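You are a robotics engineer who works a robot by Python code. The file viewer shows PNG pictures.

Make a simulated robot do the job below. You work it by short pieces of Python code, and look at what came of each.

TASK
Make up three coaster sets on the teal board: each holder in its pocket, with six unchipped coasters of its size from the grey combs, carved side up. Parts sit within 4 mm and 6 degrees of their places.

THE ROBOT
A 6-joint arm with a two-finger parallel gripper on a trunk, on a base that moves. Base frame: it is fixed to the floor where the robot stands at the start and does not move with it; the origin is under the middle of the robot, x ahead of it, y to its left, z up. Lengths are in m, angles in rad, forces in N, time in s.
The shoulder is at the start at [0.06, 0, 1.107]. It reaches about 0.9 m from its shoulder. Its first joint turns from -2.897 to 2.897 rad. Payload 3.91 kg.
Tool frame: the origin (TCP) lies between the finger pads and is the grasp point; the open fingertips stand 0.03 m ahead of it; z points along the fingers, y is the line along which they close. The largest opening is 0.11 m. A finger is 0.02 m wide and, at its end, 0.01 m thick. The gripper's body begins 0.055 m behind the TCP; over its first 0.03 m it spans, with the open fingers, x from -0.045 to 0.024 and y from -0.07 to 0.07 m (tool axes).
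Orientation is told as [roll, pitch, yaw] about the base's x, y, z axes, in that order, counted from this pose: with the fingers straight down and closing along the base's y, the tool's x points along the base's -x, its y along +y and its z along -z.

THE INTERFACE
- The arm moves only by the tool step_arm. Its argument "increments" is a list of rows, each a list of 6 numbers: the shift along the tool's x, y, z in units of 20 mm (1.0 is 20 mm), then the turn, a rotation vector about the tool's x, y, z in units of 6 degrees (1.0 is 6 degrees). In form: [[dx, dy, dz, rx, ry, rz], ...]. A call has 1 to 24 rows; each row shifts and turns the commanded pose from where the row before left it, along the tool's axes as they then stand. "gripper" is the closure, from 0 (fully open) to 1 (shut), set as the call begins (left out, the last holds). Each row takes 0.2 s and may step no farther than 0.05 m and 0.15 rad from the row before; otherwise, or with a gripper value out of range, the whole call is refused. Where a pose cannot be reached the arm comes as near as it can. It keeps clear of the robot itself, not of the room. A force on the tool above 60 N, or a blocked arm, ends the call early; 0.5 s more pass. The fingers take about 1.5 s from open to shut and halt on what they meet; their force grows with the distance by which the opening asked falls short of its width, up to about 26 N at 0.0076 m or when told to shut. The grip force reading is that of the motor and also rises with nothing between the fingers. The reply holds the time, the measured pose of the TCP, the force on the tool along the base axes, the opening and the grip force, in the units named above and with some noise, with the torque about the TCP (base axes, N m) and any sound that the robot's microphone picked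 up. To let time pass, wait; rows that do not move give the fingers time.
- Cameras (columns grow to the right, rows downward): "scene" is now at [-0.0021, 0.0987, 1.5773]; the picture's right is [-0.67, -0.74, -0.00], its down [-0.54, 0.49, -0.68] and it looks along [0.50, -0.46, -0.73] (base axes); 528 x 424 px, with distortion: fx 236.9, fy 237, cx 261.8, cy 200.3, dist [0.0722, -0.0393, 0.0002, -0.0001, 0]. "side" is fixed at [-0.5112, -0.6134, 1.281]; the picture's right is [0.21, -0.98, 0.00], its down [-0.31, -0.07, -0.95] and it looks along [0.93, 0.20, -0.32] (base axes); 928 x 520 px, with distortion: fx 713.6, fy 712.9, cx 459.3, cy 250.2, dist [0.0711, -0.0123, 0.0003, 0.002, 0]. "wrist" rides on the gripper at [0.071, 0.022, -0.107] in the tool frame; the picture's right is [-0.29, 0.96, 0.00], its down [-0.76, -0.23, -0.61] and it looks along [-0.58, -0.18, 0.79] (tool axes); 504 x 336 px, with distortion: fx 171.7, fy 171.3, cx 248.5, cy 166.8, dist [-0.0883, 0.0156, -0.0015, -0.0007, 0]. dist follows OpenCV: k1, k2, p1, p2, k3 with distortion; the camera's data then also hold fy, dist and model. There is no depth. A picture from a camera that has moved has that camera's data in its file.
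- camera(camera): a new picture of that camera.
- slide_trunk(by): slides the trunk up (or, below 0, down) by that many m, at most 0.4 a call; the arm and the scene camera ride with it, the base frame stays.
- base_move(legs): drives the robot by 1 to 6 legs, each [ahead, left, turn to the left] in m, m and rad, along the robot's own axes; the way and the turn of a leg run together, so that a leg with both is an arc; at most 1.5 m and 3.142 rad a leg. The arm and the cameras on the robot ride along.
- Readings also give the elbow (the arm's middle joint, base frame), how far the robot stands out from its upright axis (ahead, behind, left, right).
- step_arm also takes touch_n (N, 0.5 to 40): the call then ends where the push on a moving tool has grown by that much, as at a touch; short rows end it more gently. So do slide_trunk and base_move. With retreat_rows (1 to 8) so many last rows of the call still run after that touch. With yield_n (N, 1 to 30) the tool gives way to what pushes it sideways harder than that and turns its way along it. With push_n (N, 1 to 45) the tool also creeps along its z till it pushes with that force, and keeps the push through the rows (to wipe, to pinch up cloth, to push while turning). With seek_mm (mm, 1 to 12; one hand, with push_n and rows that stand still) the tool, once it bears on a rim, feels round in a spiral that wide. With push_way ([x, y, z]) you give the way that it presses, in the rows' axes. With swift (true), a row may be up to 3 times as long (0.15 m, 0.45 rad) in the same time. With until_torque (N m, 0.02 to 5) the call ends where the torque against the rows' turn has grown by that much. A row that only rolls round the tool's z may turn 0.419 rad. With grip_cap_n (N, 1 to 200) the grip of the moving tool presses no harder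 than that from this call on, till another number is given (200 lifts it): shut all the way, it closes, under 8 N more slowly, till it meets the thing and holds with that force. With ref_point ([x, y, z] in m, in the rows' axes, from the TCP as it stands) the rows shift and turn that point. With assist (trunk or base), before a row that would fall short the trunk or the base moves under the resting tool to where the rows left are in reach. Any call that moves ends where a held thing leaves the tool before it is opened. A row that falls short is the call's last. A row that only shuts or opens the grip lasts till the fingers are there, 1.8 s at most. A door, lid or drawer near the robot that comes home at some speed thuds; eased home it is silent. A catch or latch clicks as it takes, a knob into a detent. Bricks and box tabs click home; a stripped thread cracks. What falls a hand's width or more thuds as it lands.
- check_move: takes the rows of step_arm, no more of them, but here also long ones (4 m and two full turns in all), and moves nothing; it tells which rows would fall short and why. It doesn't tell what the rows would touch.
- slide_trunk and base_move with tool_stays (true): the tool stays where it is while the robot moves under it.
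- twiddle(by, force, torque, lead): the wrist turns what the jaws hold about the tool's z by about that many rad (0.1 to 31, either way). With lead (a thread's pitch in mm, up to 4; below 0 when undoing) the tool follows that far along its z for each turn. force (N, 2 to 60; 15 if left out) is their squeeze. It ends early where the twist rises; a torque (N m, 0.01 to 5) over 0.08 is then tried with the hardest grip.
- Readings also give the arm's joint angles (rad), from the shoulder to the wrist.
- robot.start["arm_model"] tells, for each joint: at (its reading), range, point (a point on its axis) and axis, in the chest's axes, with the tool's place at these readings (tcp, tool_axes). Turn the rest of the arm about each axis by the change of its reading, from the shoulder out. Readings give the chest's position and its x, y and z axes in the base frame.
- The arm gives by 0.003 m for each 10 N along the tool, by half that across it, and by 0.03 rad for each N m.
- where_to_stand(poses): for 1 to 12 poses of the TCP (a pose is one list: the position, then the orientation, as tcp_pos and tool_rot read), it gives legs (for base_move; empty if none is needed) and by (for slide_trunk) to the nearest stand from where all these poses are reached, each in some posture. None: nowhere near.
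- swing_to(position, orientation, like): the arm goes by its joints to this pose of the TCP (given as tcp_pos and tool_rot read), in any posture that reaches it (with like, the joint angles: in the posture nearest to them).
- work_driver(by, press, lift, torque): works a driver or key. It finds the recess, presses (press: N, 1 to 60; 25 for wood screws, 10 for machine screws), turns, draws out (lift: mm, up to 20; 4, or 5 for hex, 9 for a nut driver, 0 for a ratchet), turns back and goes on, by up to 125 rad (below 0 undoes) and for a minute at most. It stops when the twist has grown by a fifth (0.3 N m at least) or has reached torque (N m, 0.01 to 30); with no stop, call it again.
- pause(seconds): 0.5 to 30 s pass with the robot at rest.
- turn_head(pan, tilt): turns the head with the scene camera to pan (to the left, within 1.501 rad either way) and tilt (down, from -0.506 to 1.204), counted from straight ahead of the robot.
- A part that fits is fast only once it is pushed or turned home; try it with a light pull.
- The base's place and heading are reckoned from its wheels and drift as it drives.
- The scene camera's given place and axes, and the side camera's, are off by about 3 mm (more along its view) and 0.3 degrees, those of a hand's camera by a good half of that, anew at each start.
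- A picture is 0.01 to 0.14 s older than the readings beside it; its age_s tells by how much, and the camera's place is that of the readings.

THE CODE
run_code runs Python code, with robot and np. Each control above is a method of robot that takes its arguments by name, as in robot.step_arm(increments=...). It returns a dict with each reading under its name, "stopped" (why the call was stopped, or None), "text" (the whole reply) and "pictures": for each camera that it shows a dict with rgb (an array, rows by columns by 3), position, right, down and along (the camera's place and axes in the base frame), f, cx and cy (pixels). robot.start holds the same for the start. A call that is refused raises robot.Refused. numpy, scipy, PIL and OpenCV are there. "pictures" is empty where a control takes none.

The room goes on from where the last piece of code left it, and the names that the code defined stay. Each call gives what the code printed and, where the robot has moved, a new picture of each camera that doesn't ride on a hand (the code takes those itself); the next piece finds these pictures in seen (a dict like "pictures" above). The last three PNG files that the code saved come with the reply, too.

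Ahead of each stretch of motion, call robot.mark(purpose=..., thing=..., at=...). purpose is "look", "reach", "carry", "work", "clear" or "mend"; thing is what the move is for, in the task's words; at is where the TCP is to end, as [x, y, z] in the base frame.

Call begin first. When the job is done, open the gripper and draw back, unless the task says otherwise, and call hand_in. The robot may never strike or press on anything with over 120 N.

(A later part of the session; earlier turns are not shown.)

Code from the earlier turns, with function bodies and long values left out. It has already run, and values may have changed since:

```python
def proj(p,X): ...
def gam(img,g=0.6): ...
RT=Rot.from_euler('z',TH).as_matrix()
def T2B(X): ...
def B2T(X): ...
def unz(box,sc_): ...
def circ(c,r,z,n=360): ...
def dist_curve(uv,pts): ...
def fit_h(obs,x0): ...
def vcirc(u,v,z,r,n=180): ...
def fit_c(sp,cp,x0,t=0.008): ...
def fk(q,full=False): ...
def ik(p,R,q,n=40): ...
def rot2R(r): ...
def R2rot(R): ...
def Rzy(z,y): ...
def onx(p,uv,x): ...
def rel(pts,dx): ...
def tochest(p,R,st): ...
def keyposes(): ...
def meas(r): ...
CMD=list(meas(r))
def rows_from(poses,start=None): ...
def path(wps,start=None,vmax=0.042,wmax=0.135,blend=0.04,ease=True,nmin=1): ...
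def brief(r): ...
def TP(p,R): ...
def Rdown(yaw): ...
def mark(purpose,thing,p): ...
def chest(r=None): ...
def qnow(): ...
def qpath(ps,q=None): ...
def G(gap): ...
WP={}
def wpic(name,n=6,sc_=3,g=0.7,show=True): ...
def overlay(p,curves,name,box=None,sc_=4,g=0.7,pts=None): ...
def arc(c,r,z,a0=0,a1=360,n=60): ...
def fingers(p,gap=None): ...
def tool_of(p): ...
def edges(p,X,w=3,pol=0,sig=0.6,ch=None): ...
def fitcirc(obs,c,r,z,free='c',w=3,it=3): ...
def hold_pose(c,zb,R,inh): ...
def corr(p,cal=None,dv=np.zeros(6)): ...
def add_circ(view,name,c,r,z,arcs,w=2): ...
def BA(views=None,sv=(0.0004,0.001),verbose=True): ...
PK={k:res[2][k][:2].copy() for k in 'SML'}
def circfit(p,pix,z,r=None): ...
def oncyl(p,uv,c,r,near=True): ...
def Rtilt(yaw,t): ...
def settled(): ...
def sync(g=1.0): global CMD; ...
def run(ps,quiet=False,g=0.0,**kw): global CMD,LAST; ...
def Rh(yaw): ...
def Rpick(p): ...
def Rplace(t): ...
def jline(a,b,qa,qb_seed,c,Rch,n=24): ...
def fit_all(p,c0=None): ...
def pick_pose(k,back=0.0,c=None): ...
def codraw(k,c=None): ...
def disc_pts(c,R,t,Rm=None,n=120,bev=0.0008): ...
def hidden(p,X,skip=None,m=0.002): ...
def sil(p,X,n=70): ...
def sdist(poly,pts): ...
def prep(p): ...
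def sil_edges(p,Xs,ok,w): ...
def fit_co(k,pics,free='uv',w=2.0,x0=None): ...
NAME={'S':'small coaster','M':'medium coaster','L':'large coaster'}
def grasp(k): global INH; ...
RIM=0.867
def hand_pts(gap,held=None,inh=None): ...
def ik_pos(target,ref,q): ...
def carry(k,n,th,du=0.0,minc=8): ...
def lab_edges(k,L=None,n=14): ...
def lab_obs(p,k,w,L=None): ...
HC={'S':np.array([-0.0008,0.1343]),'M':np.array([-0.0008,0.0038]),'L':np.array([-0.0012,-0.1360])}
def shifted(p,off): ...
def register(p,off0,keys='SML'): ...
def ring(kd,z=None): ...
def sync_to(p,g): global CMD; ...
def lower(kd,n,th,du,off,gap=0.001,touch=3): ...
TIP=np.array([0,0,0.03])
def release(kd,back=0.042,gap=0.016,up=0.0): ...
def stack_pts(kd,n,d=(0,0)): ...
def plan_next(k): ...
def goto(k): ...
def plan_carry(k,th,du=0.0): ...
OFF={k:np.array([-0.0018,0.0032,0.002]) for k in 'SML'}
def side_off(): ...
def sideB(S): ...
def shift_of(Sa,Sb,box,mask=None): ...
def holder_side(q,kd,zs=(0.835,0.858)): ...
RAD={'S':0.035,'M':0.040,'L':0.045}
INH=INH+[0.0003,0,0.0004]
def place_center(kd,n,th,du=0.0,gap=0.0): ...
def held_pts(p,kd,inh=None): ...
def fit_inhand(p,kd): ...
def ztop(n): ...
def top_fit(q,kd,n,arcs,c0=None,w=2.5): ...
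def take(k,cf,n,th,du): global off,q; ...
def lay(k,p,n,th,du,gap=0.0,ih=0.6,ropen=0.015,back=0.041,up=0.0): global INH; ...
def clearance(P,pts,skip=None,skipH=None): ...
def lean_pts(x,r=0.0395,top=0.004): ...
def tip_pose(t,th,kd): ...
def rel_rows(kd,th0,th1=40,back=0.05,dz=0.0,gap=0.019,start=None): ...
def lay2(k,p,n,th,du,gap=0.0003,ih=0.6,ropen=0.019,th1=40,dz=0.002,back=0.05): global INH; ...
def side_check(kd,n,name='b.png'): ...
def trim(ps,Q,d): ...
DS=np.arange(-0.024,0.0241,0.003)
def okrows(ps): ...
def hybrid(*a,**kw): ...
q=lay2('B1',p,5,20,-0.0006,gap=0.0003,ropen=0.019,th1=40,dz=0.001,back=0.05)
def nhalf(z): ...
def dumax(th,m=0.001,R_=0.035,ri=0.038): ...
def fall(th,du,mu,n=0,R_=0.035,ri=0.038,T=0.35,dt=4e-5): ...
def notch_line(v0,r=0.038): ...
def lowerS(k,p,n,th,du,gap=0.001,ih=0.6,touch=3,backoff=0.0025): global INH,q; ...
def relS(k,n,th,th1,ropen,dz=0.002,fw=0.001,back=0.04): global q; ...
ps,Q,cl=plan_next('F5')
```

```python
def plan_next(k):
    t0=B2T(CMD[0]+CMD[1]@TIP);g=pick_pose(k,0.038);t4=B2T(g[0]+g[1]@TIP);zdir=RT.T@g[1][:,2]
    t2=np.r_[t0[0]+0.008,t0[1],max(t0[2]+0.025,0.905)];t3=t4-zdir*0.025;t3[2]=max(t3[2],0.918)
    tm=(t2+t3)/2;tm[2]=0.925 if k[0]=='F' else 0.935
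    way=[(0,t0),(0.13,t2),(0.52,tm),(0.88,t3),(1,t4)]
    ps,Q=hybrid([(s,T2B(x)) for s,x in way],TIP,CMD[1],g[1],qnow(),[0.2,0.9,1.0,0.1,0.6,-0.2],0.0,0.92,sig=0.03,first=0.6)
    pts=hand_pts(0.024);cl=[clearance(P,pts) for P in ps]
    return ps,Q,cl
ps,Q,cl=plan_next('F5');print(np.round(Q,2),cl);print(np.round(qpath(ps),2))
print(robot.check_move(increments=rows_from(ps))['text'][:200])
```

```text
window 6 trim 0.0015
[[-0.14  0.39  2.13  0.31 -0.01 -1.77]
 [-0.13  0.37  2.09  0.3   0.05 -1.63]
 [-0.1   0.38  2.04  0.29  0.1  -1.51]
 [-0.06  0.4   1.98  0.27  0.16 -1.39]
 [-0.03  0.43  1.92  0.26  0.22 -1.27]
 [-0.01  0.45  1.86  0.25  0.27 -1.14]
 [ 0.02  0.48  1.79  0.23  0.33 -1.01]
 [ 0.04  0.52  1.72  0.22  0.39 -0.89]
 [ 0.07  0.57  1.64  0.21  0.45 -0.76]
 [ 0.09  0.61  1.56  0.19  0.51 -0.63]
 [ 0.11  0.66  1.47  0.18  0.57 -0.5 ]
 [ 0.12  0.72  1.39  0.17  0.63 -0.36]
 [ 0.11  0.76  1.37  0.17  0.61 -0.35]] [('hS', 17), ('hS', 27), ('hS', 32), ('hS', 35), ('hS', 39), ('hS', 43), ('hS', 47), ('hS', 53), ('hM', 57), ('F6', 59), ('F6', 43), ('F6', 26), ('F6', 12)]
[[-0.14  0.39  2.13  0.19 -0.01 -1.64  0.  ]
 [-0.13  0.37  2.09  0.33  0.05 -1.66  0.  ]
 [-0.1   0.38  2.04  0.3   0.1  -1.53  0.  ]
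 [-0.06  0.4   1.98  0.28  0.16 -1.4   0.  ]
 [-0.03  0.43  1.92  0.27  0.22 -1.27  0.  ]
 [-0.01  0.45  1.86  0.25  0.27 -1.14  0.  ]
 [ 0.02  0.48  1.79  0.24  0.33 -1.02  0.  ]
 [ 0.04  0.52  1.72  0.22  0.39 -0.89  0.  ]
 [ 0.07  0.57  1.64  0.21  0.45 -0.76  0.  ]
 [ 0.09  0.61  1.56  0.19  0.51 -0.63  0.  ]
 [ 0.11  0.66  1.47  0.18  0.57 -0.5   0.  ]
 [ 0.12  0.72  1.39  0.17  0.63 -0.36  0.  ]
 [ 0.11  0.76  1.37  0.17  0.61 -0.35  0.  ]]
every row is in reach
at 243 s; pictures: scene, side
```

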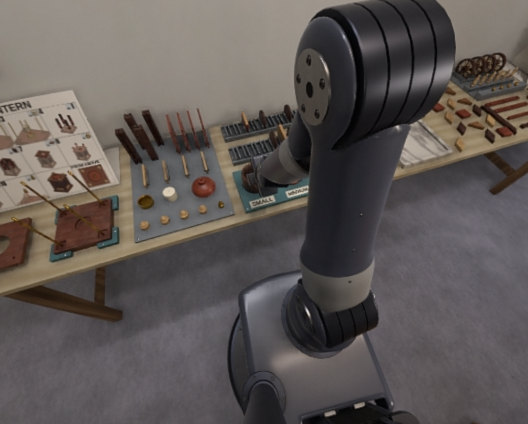

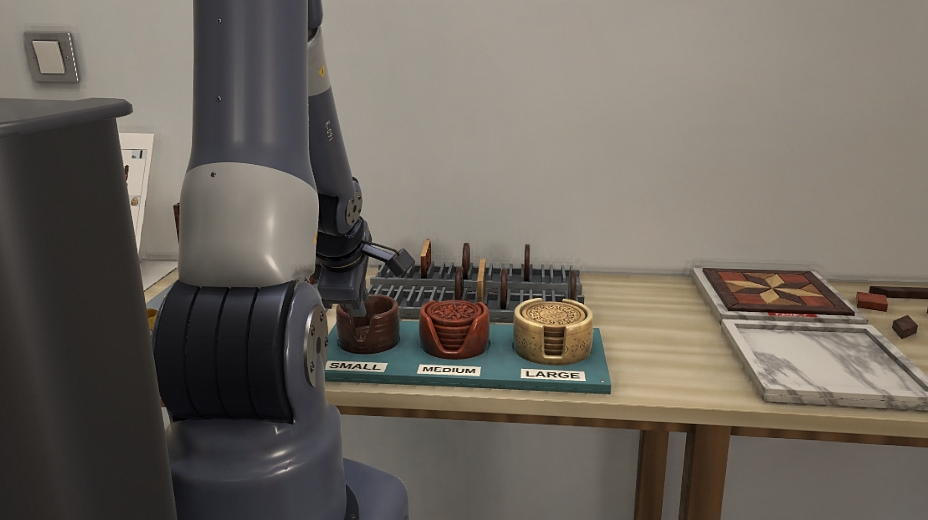

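```python
p,cf=goto('F5');Sn=side_check('S',1,'c.png')
```

```text
window 6 trim 0.0015
13 rows, clearance ('hS', 17) ('F6', 12) planned q [ 0.11  0.76  1.37  0.17  0.61 -0.35]
t 246.8 T [0.1118 0.0131 0.9199] err [-0.7  0.1 -1.1] [-0.05 -0.02  0.01] F [0.2, -0.7, -0.3] gap 0.0236 0.0 q [ 0.11  0.77  1.37  0.17  0.6  -0.35]
F5 fit (array([0.1473, 0.0133, 0.8397, 0.035 , 0.009 ]), 0.18, 31) shift mm [-1.4  0.3  0. ]
at 247 s; pictures: scene, side, a.png, b.png, c.png
```

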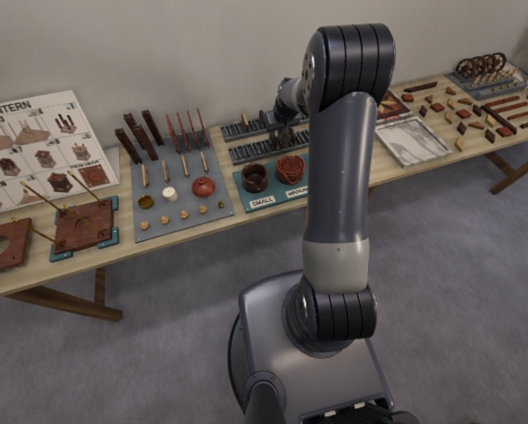

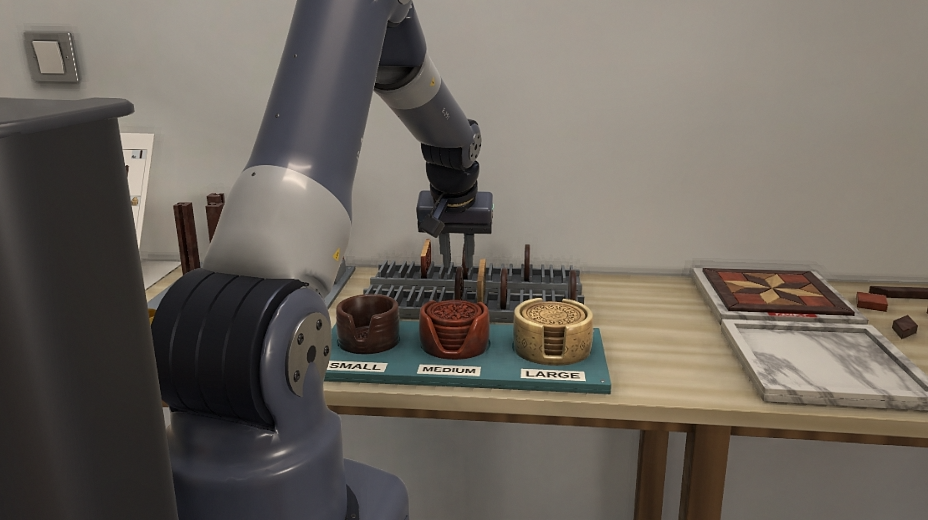

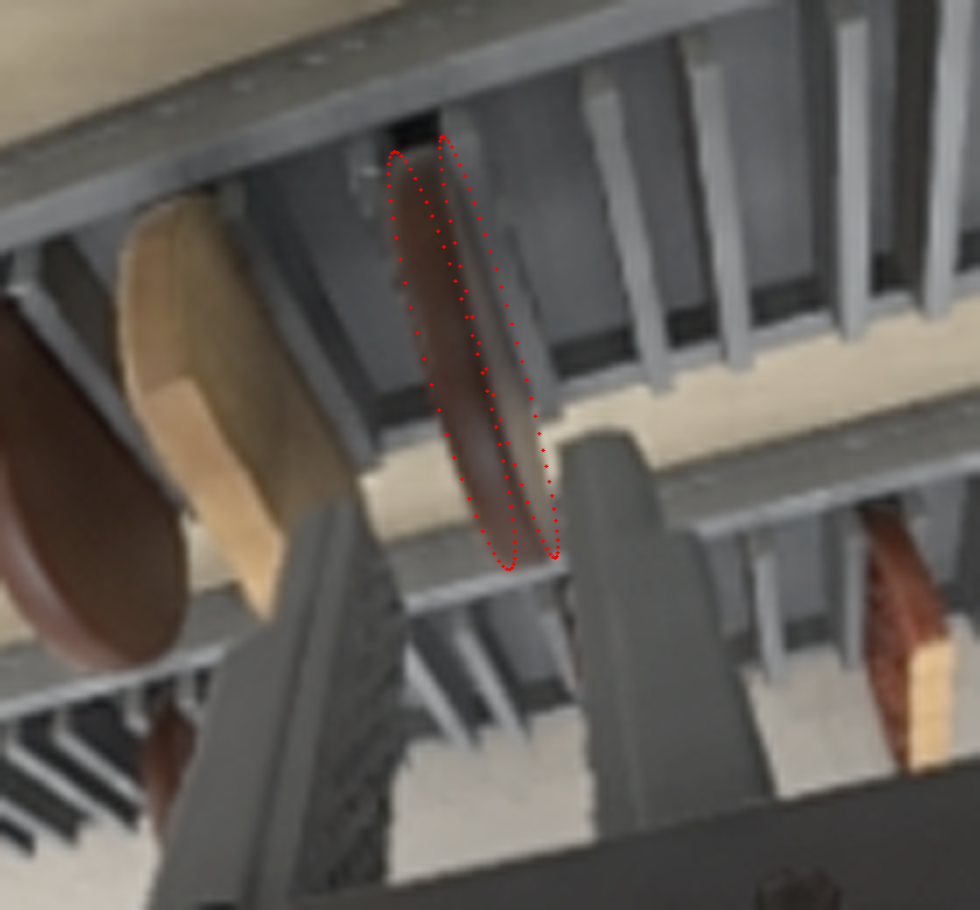

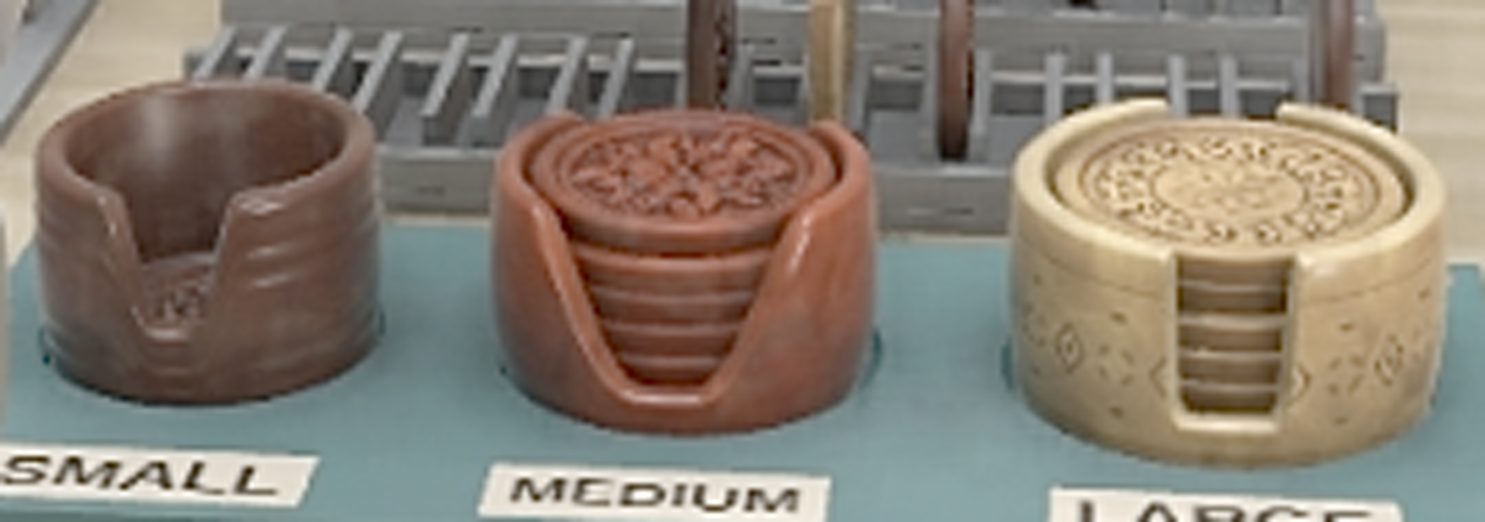

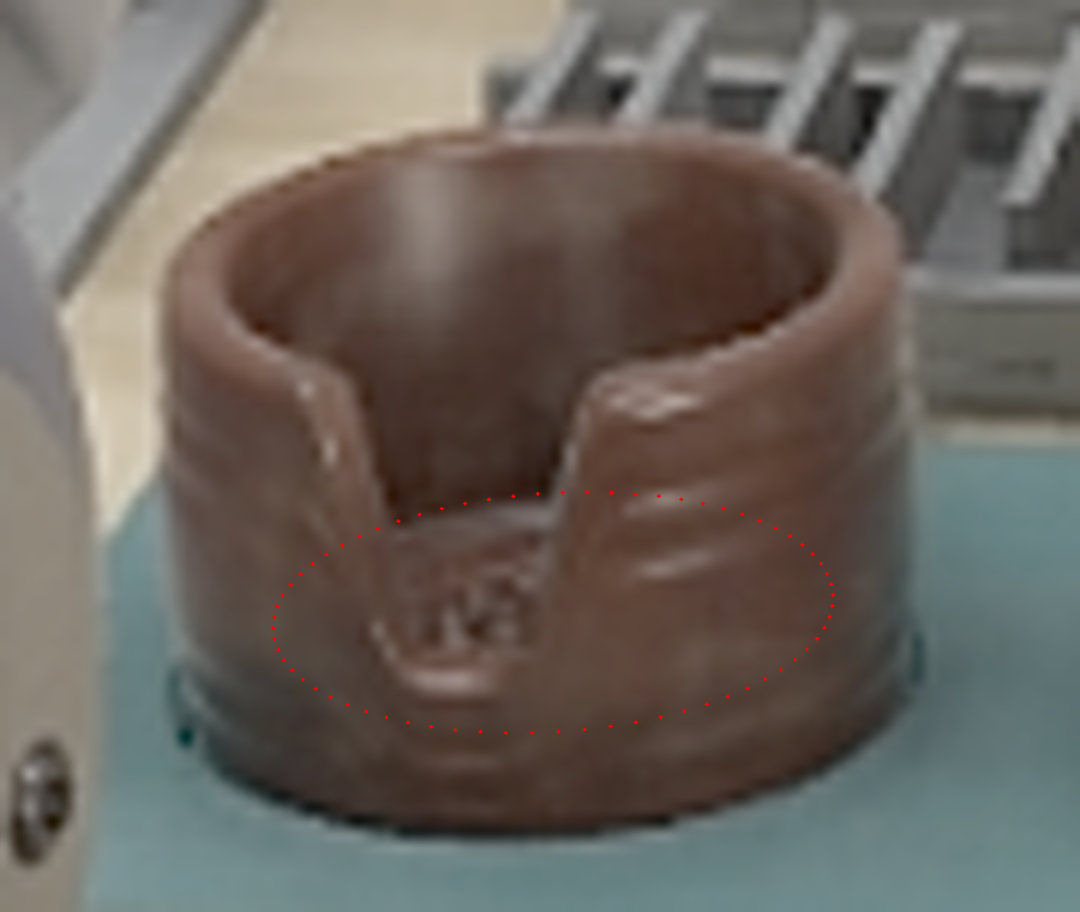

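```python
p=take('F5',[0.1475,0.0132,0.8397],1,34,-0.0047)
```

```text
t 247.8 T [0.1264 0.012  0.886 ] err [-0.4 -1.2 -0.3] [-0.07 -0.08  0.02] F [0.6, 0.1, -0.1] gap 0.0236 0.1 q [ 0.1   0.85  1.33  0.17  0.56 -0.35]
t 248.5 T [0.1263 0.0119 0.8863] err [-0.5 -1.3 -0. ] [-0.1   0.   -0.01] F [0.4, -1.1, 0.2] gap 0.0078 25.9 q [ 0.1   0.85  1.33  0.17  0.56 -0.35]
  >> ['mean force: [0.11, -0.16, -0.02]']
in hand [ 0.0005 -0.001   0.0507]
window 7 trim 0.003
16 rows, clearance ('F6', 20) ('hS', 10) planned q [-0.16  0.48  2.26  0.06 -0.58 -1.6 ]
t 252.8 T [-0.0384  0.1382  0.9277] err [ 2.3  0.3 -0.8] [ 0.2   0.   -0.22] F [-0.1, -0.2, 0.0] gap 0.0078 26.1 q [-0.16  0.49  2.25  0.06 -0.58 -1.59]
off [-0.1003  3.2747  1.2412] ([('S', 0, 14), ('S', 1, 14), ('S', 2, 6), ('S', 3, 5)], 0.1)
in-hand change mm [-2.  -0.2  1. ] 38
coaster vs wanted mm [-0.  -0.7 55.1]
at 253 s; pictures: scene, side, a.png
```

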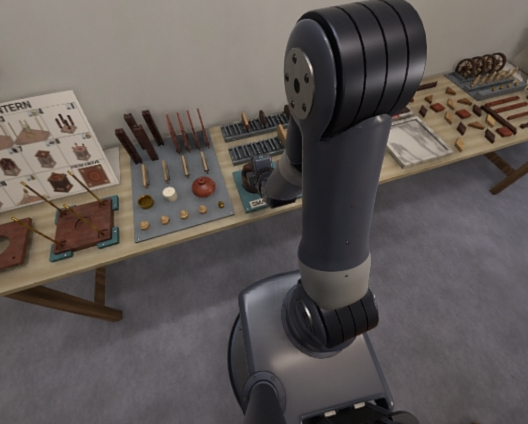

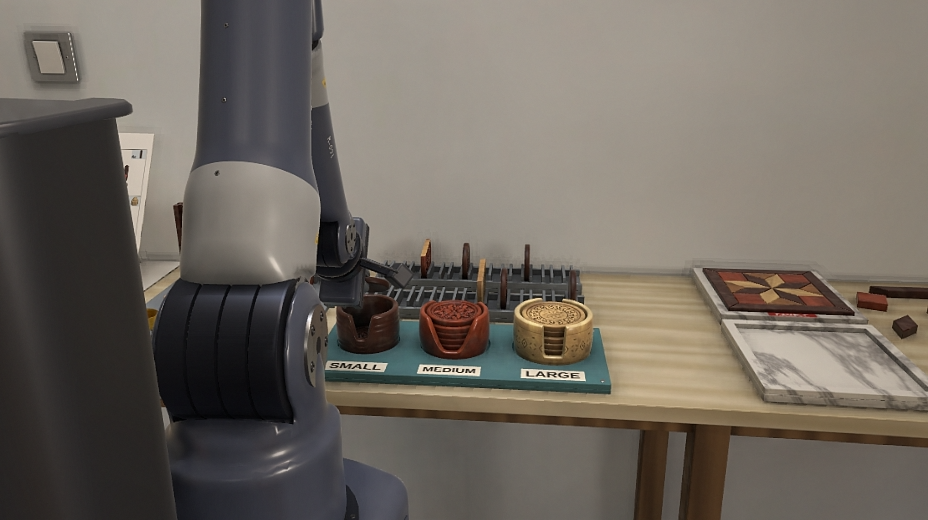

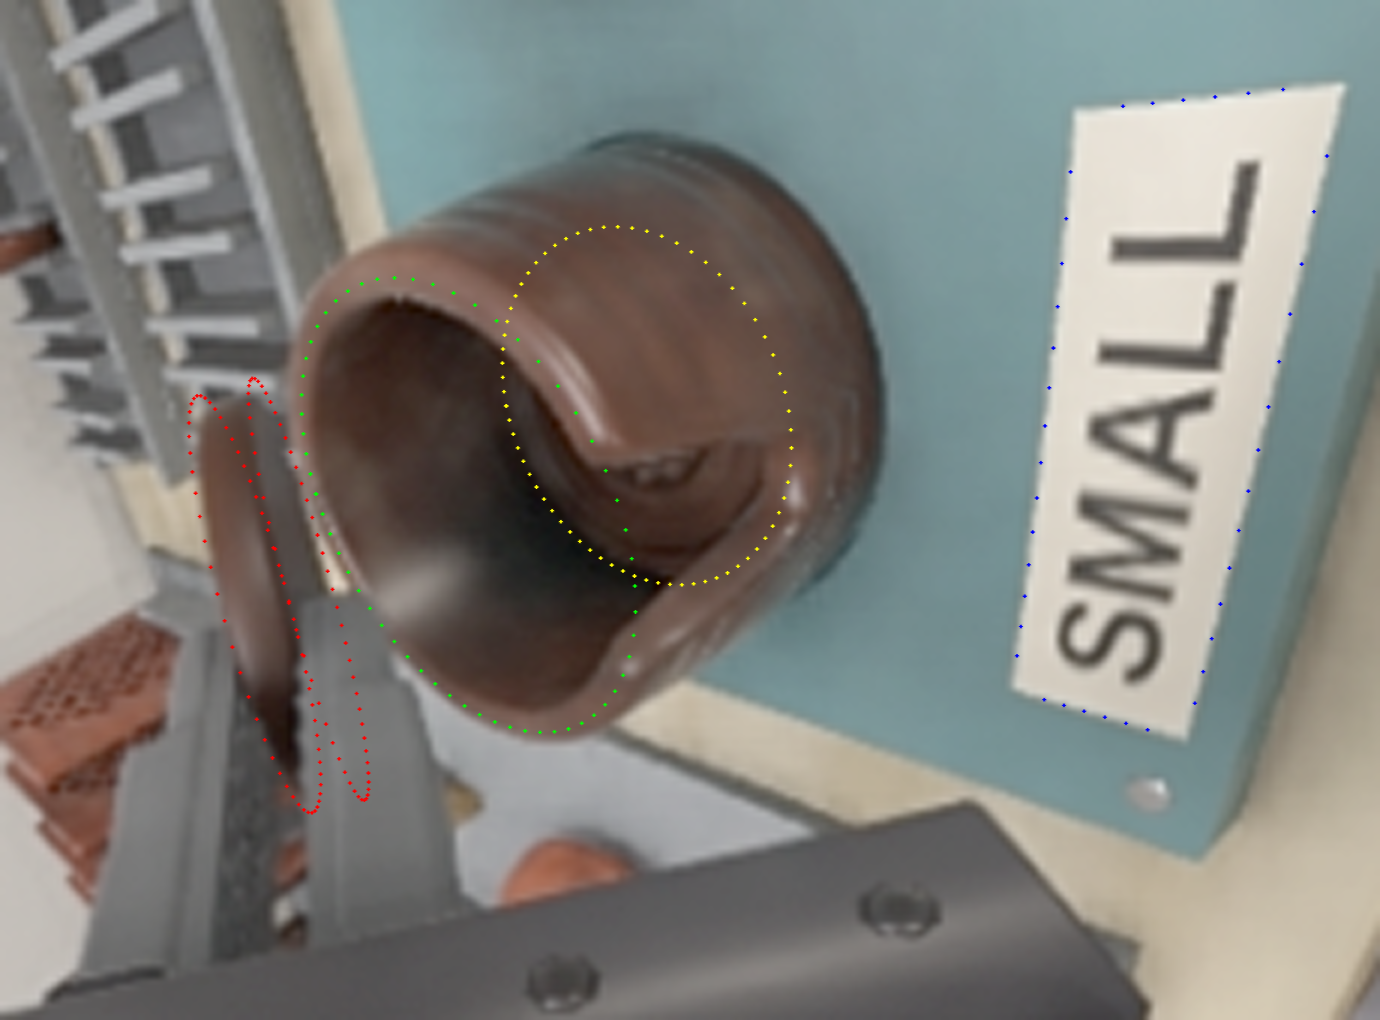

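```python
r,e=lowerS('F5',p,1,34,-0.0047,ih=0.85)
assert not r['stopped'] and e[2]<3.5
import shutil;shutil.copy('c.png','b.png')
relS('F5',1,34,48,0.015)
```

```text
t 255.7 T [-0.0381  0.138   0.8746] err [2.2 1.1 0.2] [ 0.2  -0.06 -0.17] F [0.6, -0.7, -0.3] gap 0.0078 25.7 q [-0.16  0.71  2.24  0.04 -0.79 -1.58]
at release, vs wanted mm [0.8 0.2 1.2] off [-1.   3.8  1.2] ([('S', 0, 8), ('S', 1, 11), ('S', 2, 6)], 0.17) INH [-0.0012  0.      0.0511]
finger at wall [-0.0387  0.1232  0.8567] [-0.0387  0.1432  0.8567] notch [0.1215 0.1471]
t 256.4 T [-0.0381  0.1383  0.8747] err [2.1 1.4 0.2] [ 0.17 -0.01 -0.18] F [-0.5, 0.2, 1.3] gap 0.0153 0.1 q [-0.16  0.71  2.24  0.04 -0.78 -1.58]
  >> ['mean force: [0.18, -0.1, -0.29]']
t 258.0 T [-0.0614  0.1379  0.9087] err [0.7 1.  0.8] [-0.07 -0.33 -0.06] F [-0.3, -1.4, 0.4] gap 0.0153 0.0 q [-0.16  0.44  2.22  0.11 -0.26 -1.65]
at 258 s; pictures: scene, side, b.png, c.png
```

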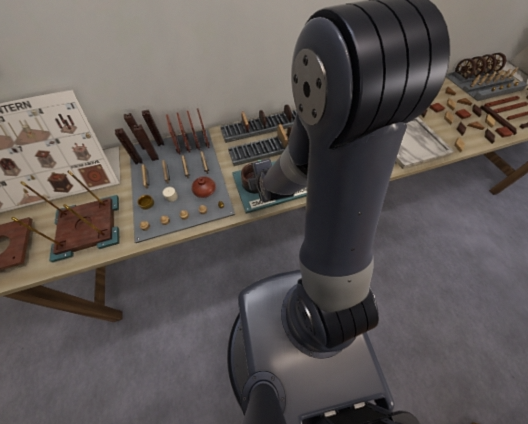

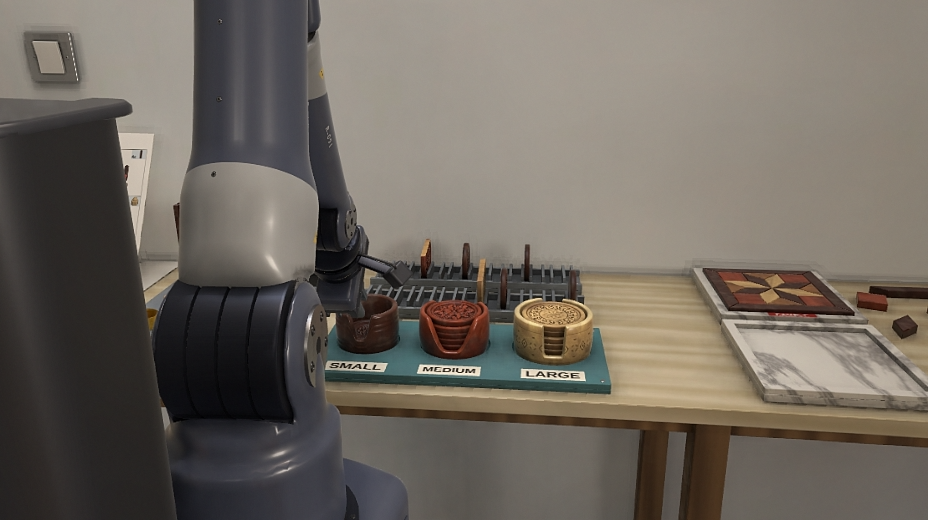

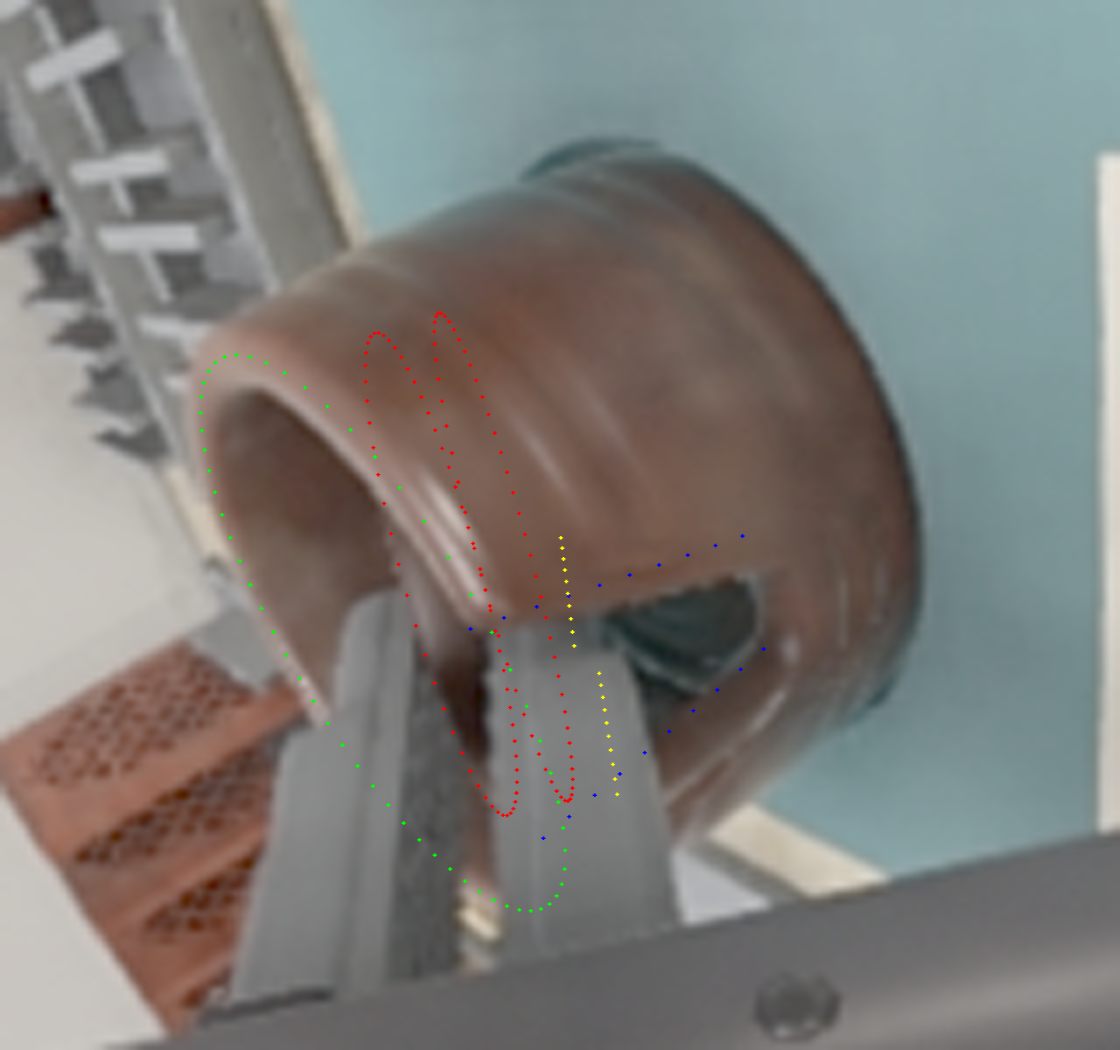

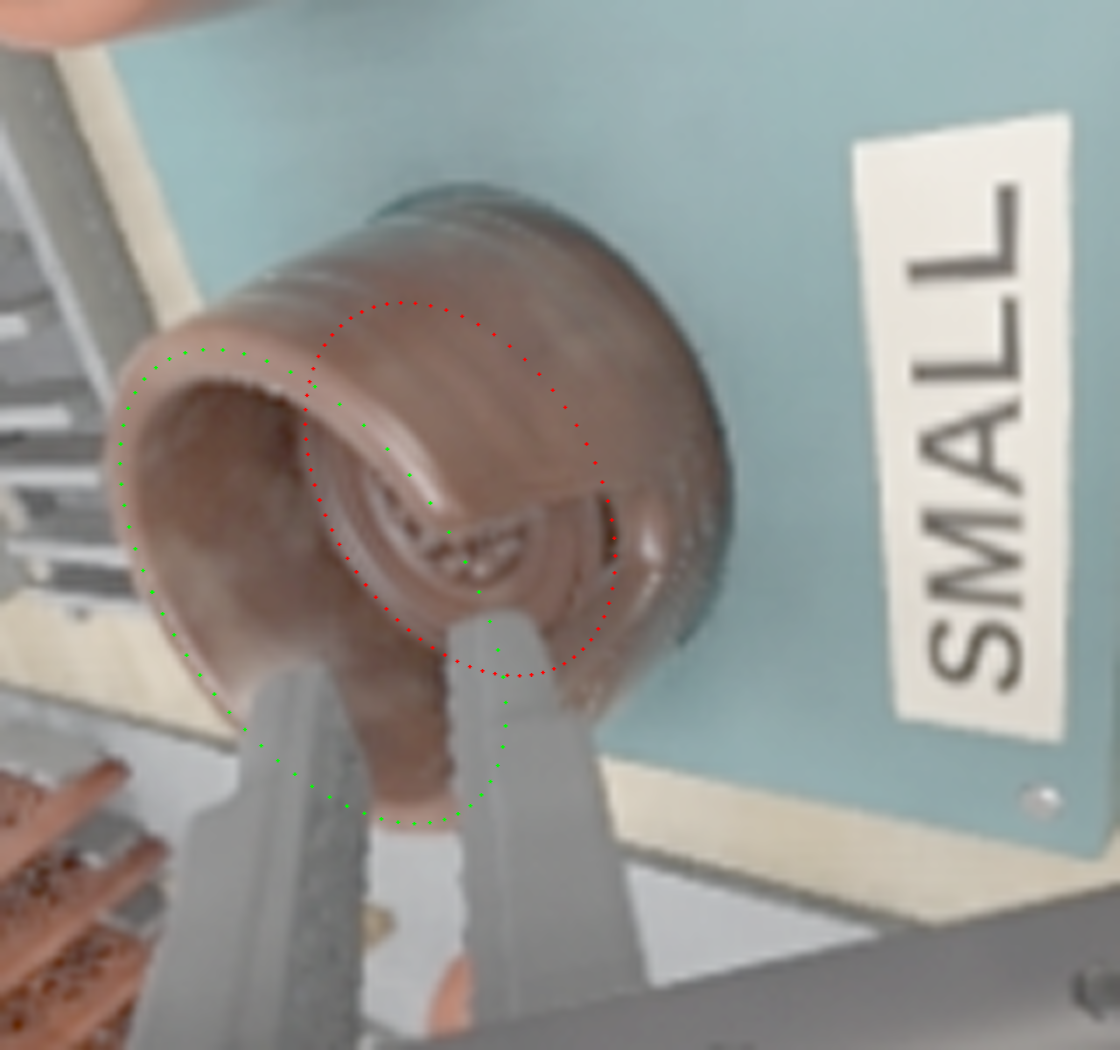

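```python
p,cf=goto('B5');Sprev=Sn;Sn=side_check('S',2,'c.png')
```

```text
window 7 trim 0.006
13 rows, clearance ('hS', 18) ('B5', 26) planned q [ 0.08  1.01  0.96  0.18  0.63 -0.31]
t 261.7 T [0.231  0.0127 0.9159] err [-0.5 -0.3  0.7] [ 0.01 -0.08 -0.11] F [-1.0, -0.1, -0.3] gap 0.0242 0.1 q [ 0.07  1.01  0.96  0.18  0.62 -0.31]
B5 fit (array([0.2782, 0.013 , 0.8397, 0.035 , 0.009 ]), 0.2, 31) shift mm [-0.5 -0.   0. ]
at 262 s; pictures: scene, side, a.png, b.png, c.png
```

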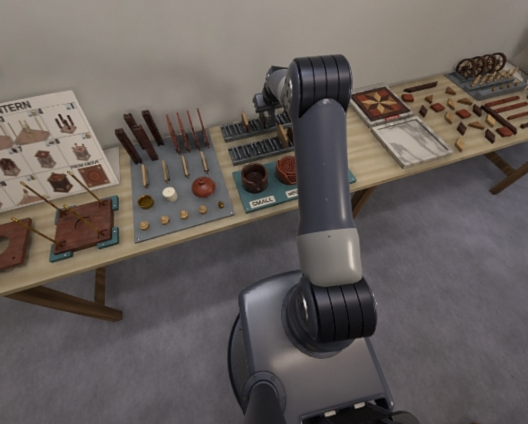

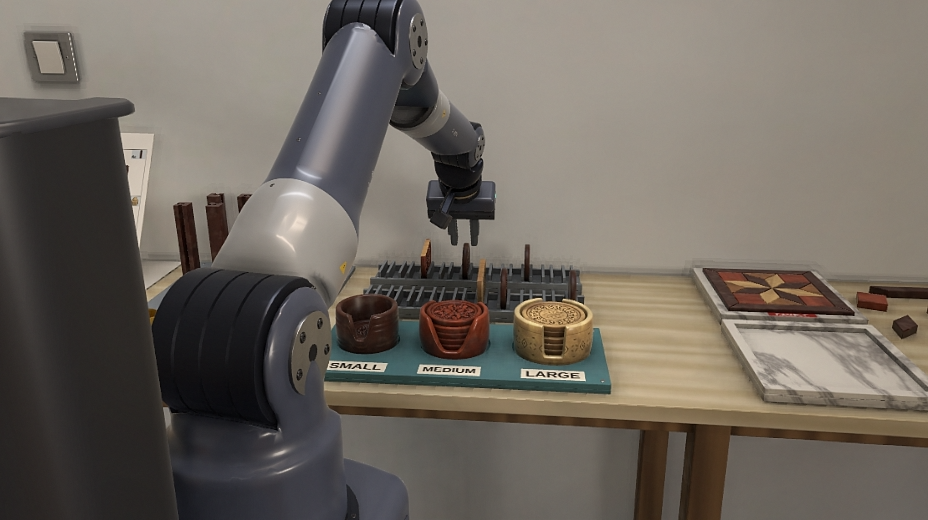

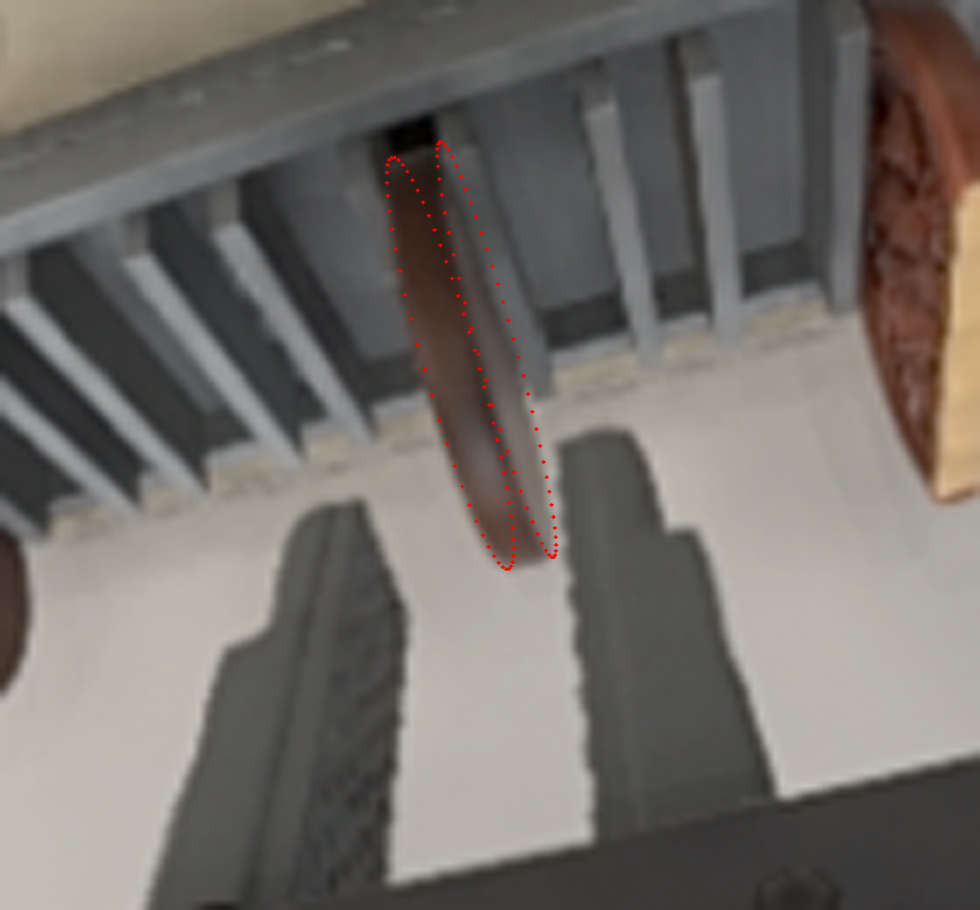

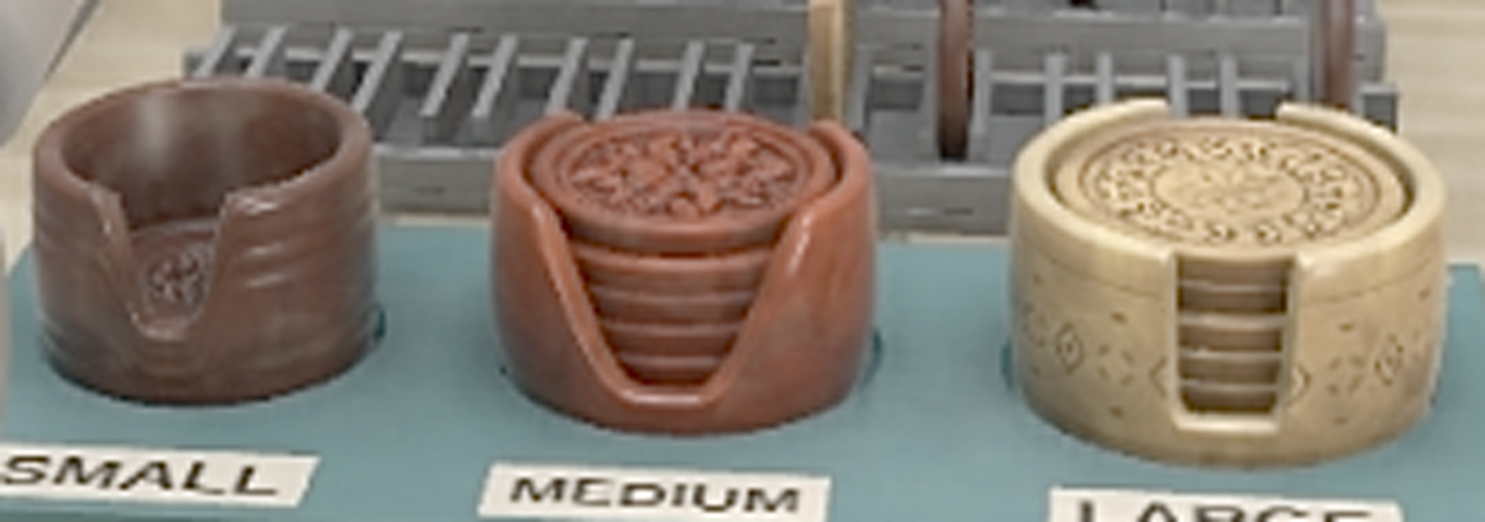

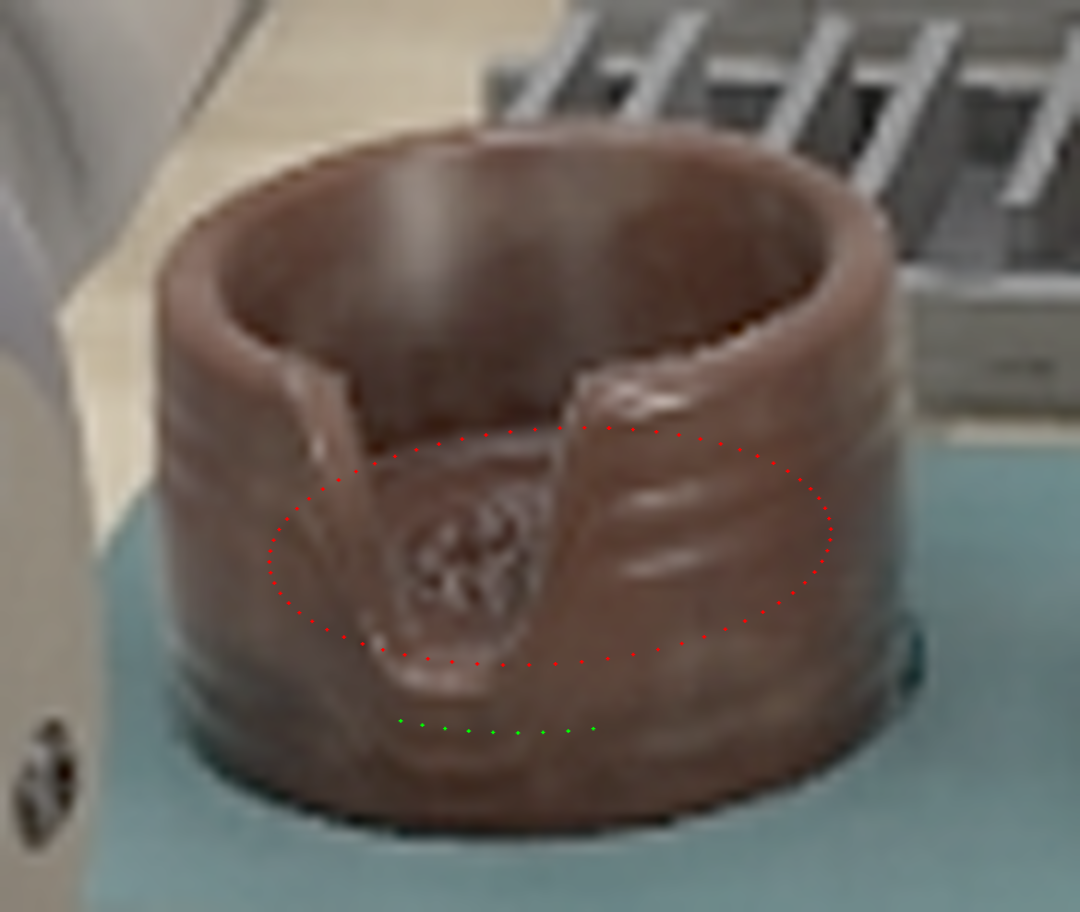

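```python
c=proj(Sn,T2B([*PK['S'],0.838]));x0,y0=int(c[0]-45),int(c[1]-38)
J=np.array([proj(Sn,T2B([PK['S'][0]+a,PK['S'][1]+b,0.85]))-proj(Sn,T2B([*PK['S'],0.85])) for a,b in ((.001,0),(0,.001))]).T
for nm,b in dict(rimR=(55,10,80,32),front=(22,62,66,73),rimfar=(42,7,72,18),notchR=(49,28,62,38),right=(66,20,80,48)).items():
    d=shift_of(Sprev,Sn,(x0+b[0],y0+b[1],x0+b[2],y0+b[3]));print(nm,d,np.round(np.linalg.solve(J,d),1))
print(J)
x0,y0=int(c[0]-40),int(c[1]-36);H=HC['S']+[0.0002,0.001]
overlay(Sn,[notch_line(H[1]+0.0005),T2B(arc(H,0.0385,RIM-0.001,n=60)),T2B(arc(H,0.045,0.845,n=40)),notch_line(H[1]+0.0005,0.045)],'a.png',(x0,y0,x0+80,y0+72),14,g=0.5)
```

```text
rimR [-0.28  0.01] [-0.1  0.4]
front [-0.2   0.01] [-0.1  0.3]
rimfar [ 0.02 -0.03] [ 0.1 -0. ]
notchR [0. 0.] [-0. -0.]
right [-0.73  0.23] [-0.9  0.9]
[[ 0.1447 -0.6666]
 [-0.2748 -0.0247]]
at 262 s; pictures: a.png
```

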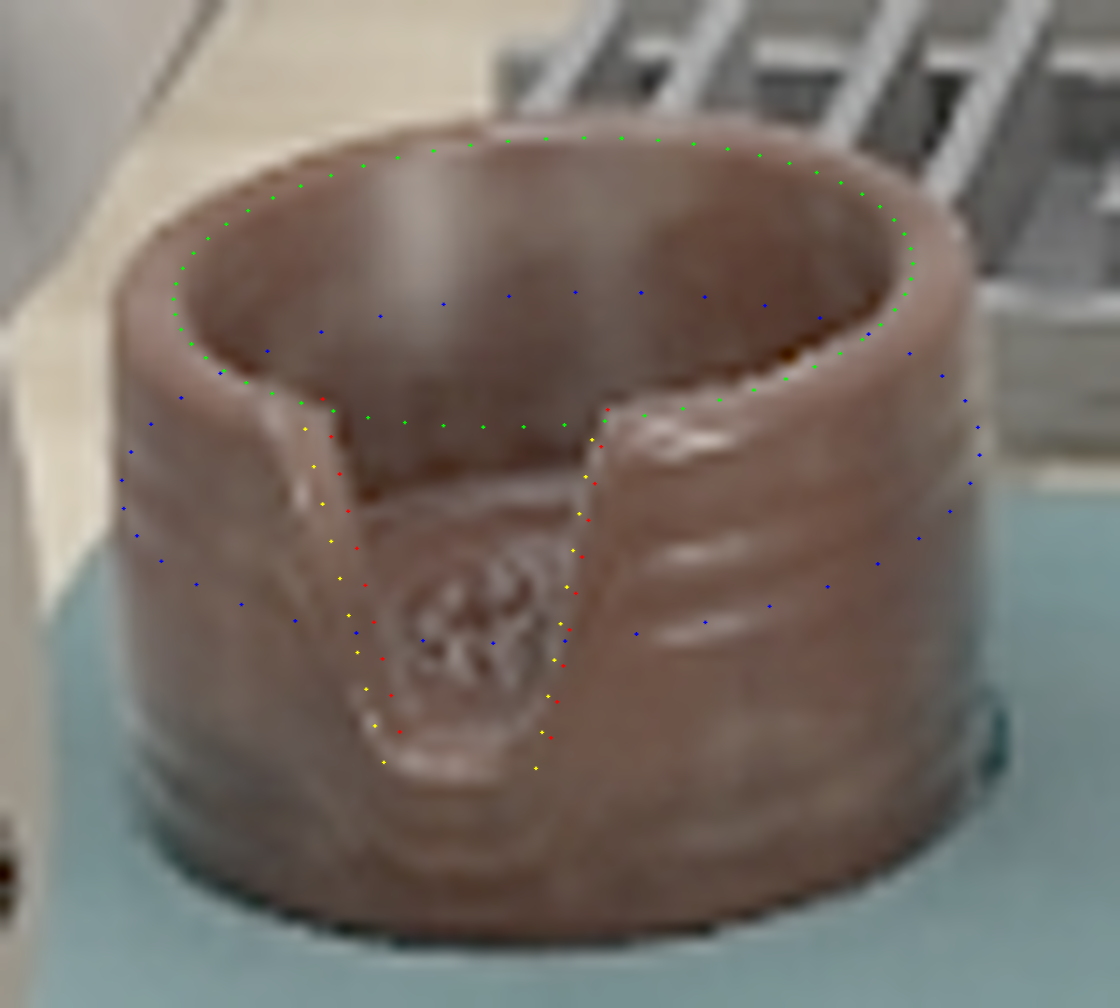

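```python
HC['S']=np.array([-0.0007,0.1350])
p=take('B5',[0.2790,0.0130,0.8397],2,28,-0.0037)
```

```text
t 263.0 T [0.2526 0.0112 0.8822] err [ 0.6 -1.8 -0.8] [ 0.01 -0.12 -0.11] F [-0.1, 0.2, 0.7] gap 0.0242 0.0 q [ 0.07  1.11  0.86  0.17  0.62 -0.3 ]
t 264.1 T [0.2526 0.0117 0.8822] err [ 0.6 -1.3 -0.8] [ 0.   -0.06 -0.11] F [0.1, -0.7, -0.7] gap 0.008 26.2 q [ 0.07  1.11  0.86  0.17  0.62 -0.3 ]
  >> ['mean force: [0.01, -0.06, -0.06]']
in hand [-0.0001 -0.0007  0.0501]
window 7 trim 0.006
16 rows, clearance ('hS', 25) ('hS', 10) planned q [-0.17  0.58  2.3   0.06 -0.83 -1.59]
t 268.2 T [-0.0421  0.1392  0.9212] err [1.2 1.  0.7] [ 0.01  0.16 -0.09] F [0.5, -0.6, -0.2] gap 0.008 25.7 q [-0.17  0.58  2.3   0.06 -0.82 -1.59]
off [-0.1784  4.309   2.4038] ([('S', 0, 14), ('S', 1, 14), ('S', 2, 6)], 0.11)
in-hand change mm [-1.9 -1.1  5.1] 39
coaster vs wanted mm [-0.3  0.2 46.2]
at 268 s; pictures: scene, side, a.png
```

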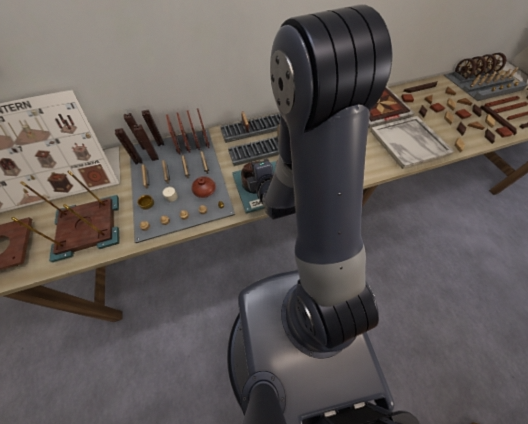

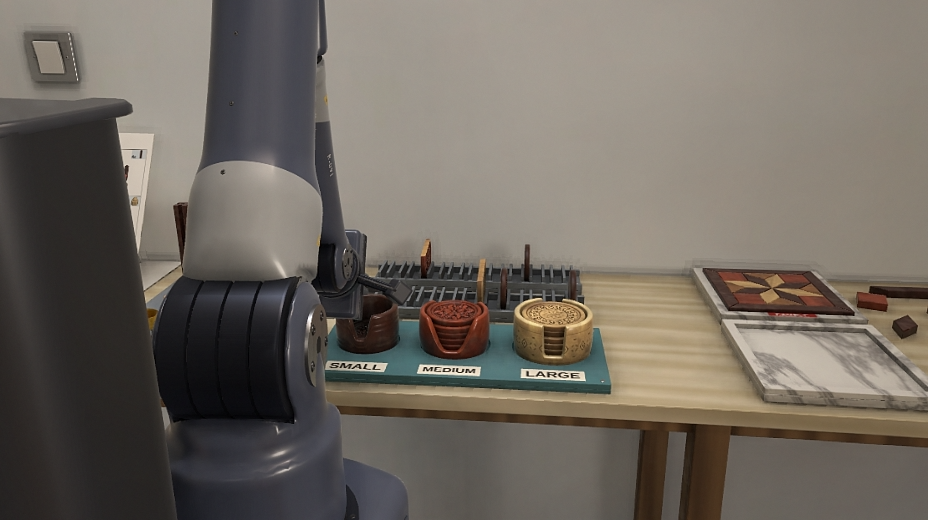

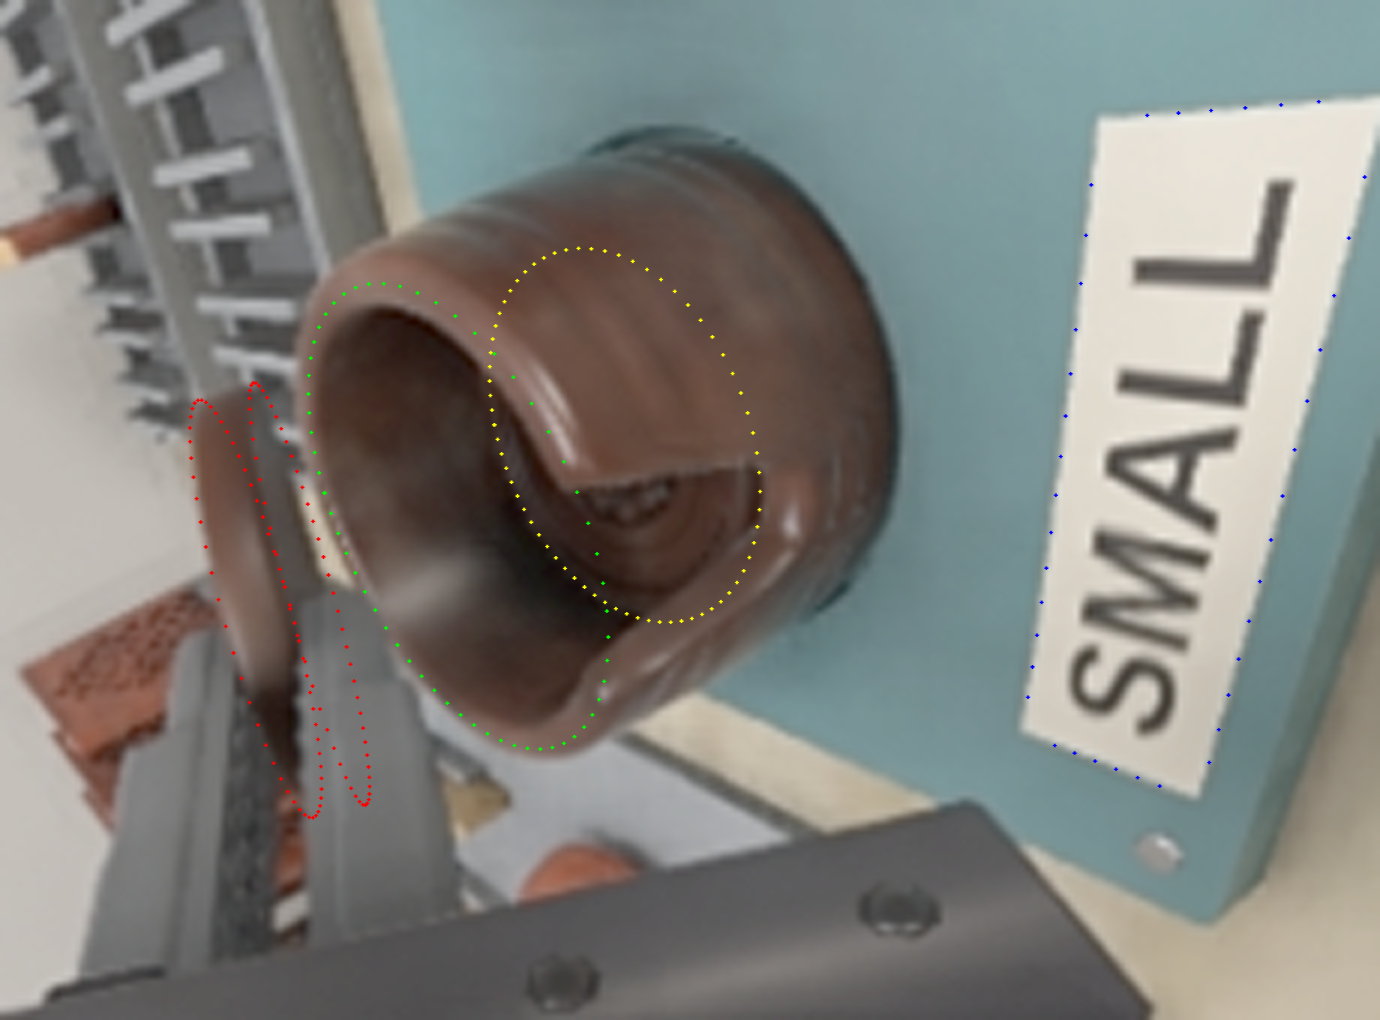

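```python
from PIL import Image
ims=[]
for nm in ('F2c','F5c','B5b','B5c'):
    pp=corr(WP[nm]);overlay(pp,[held_pts(pp,'S',np.array([-0.0001,0,0.0505]))[::3]],'t.png',(225,85,270,175),9,g=0.6);ims.append(np.array(Image.open('t.png')))
Image.fromarray(np.concatenate(ims,1)).save('a.png')
```

```text
at 268 s; pictures: t.png, a.png
```

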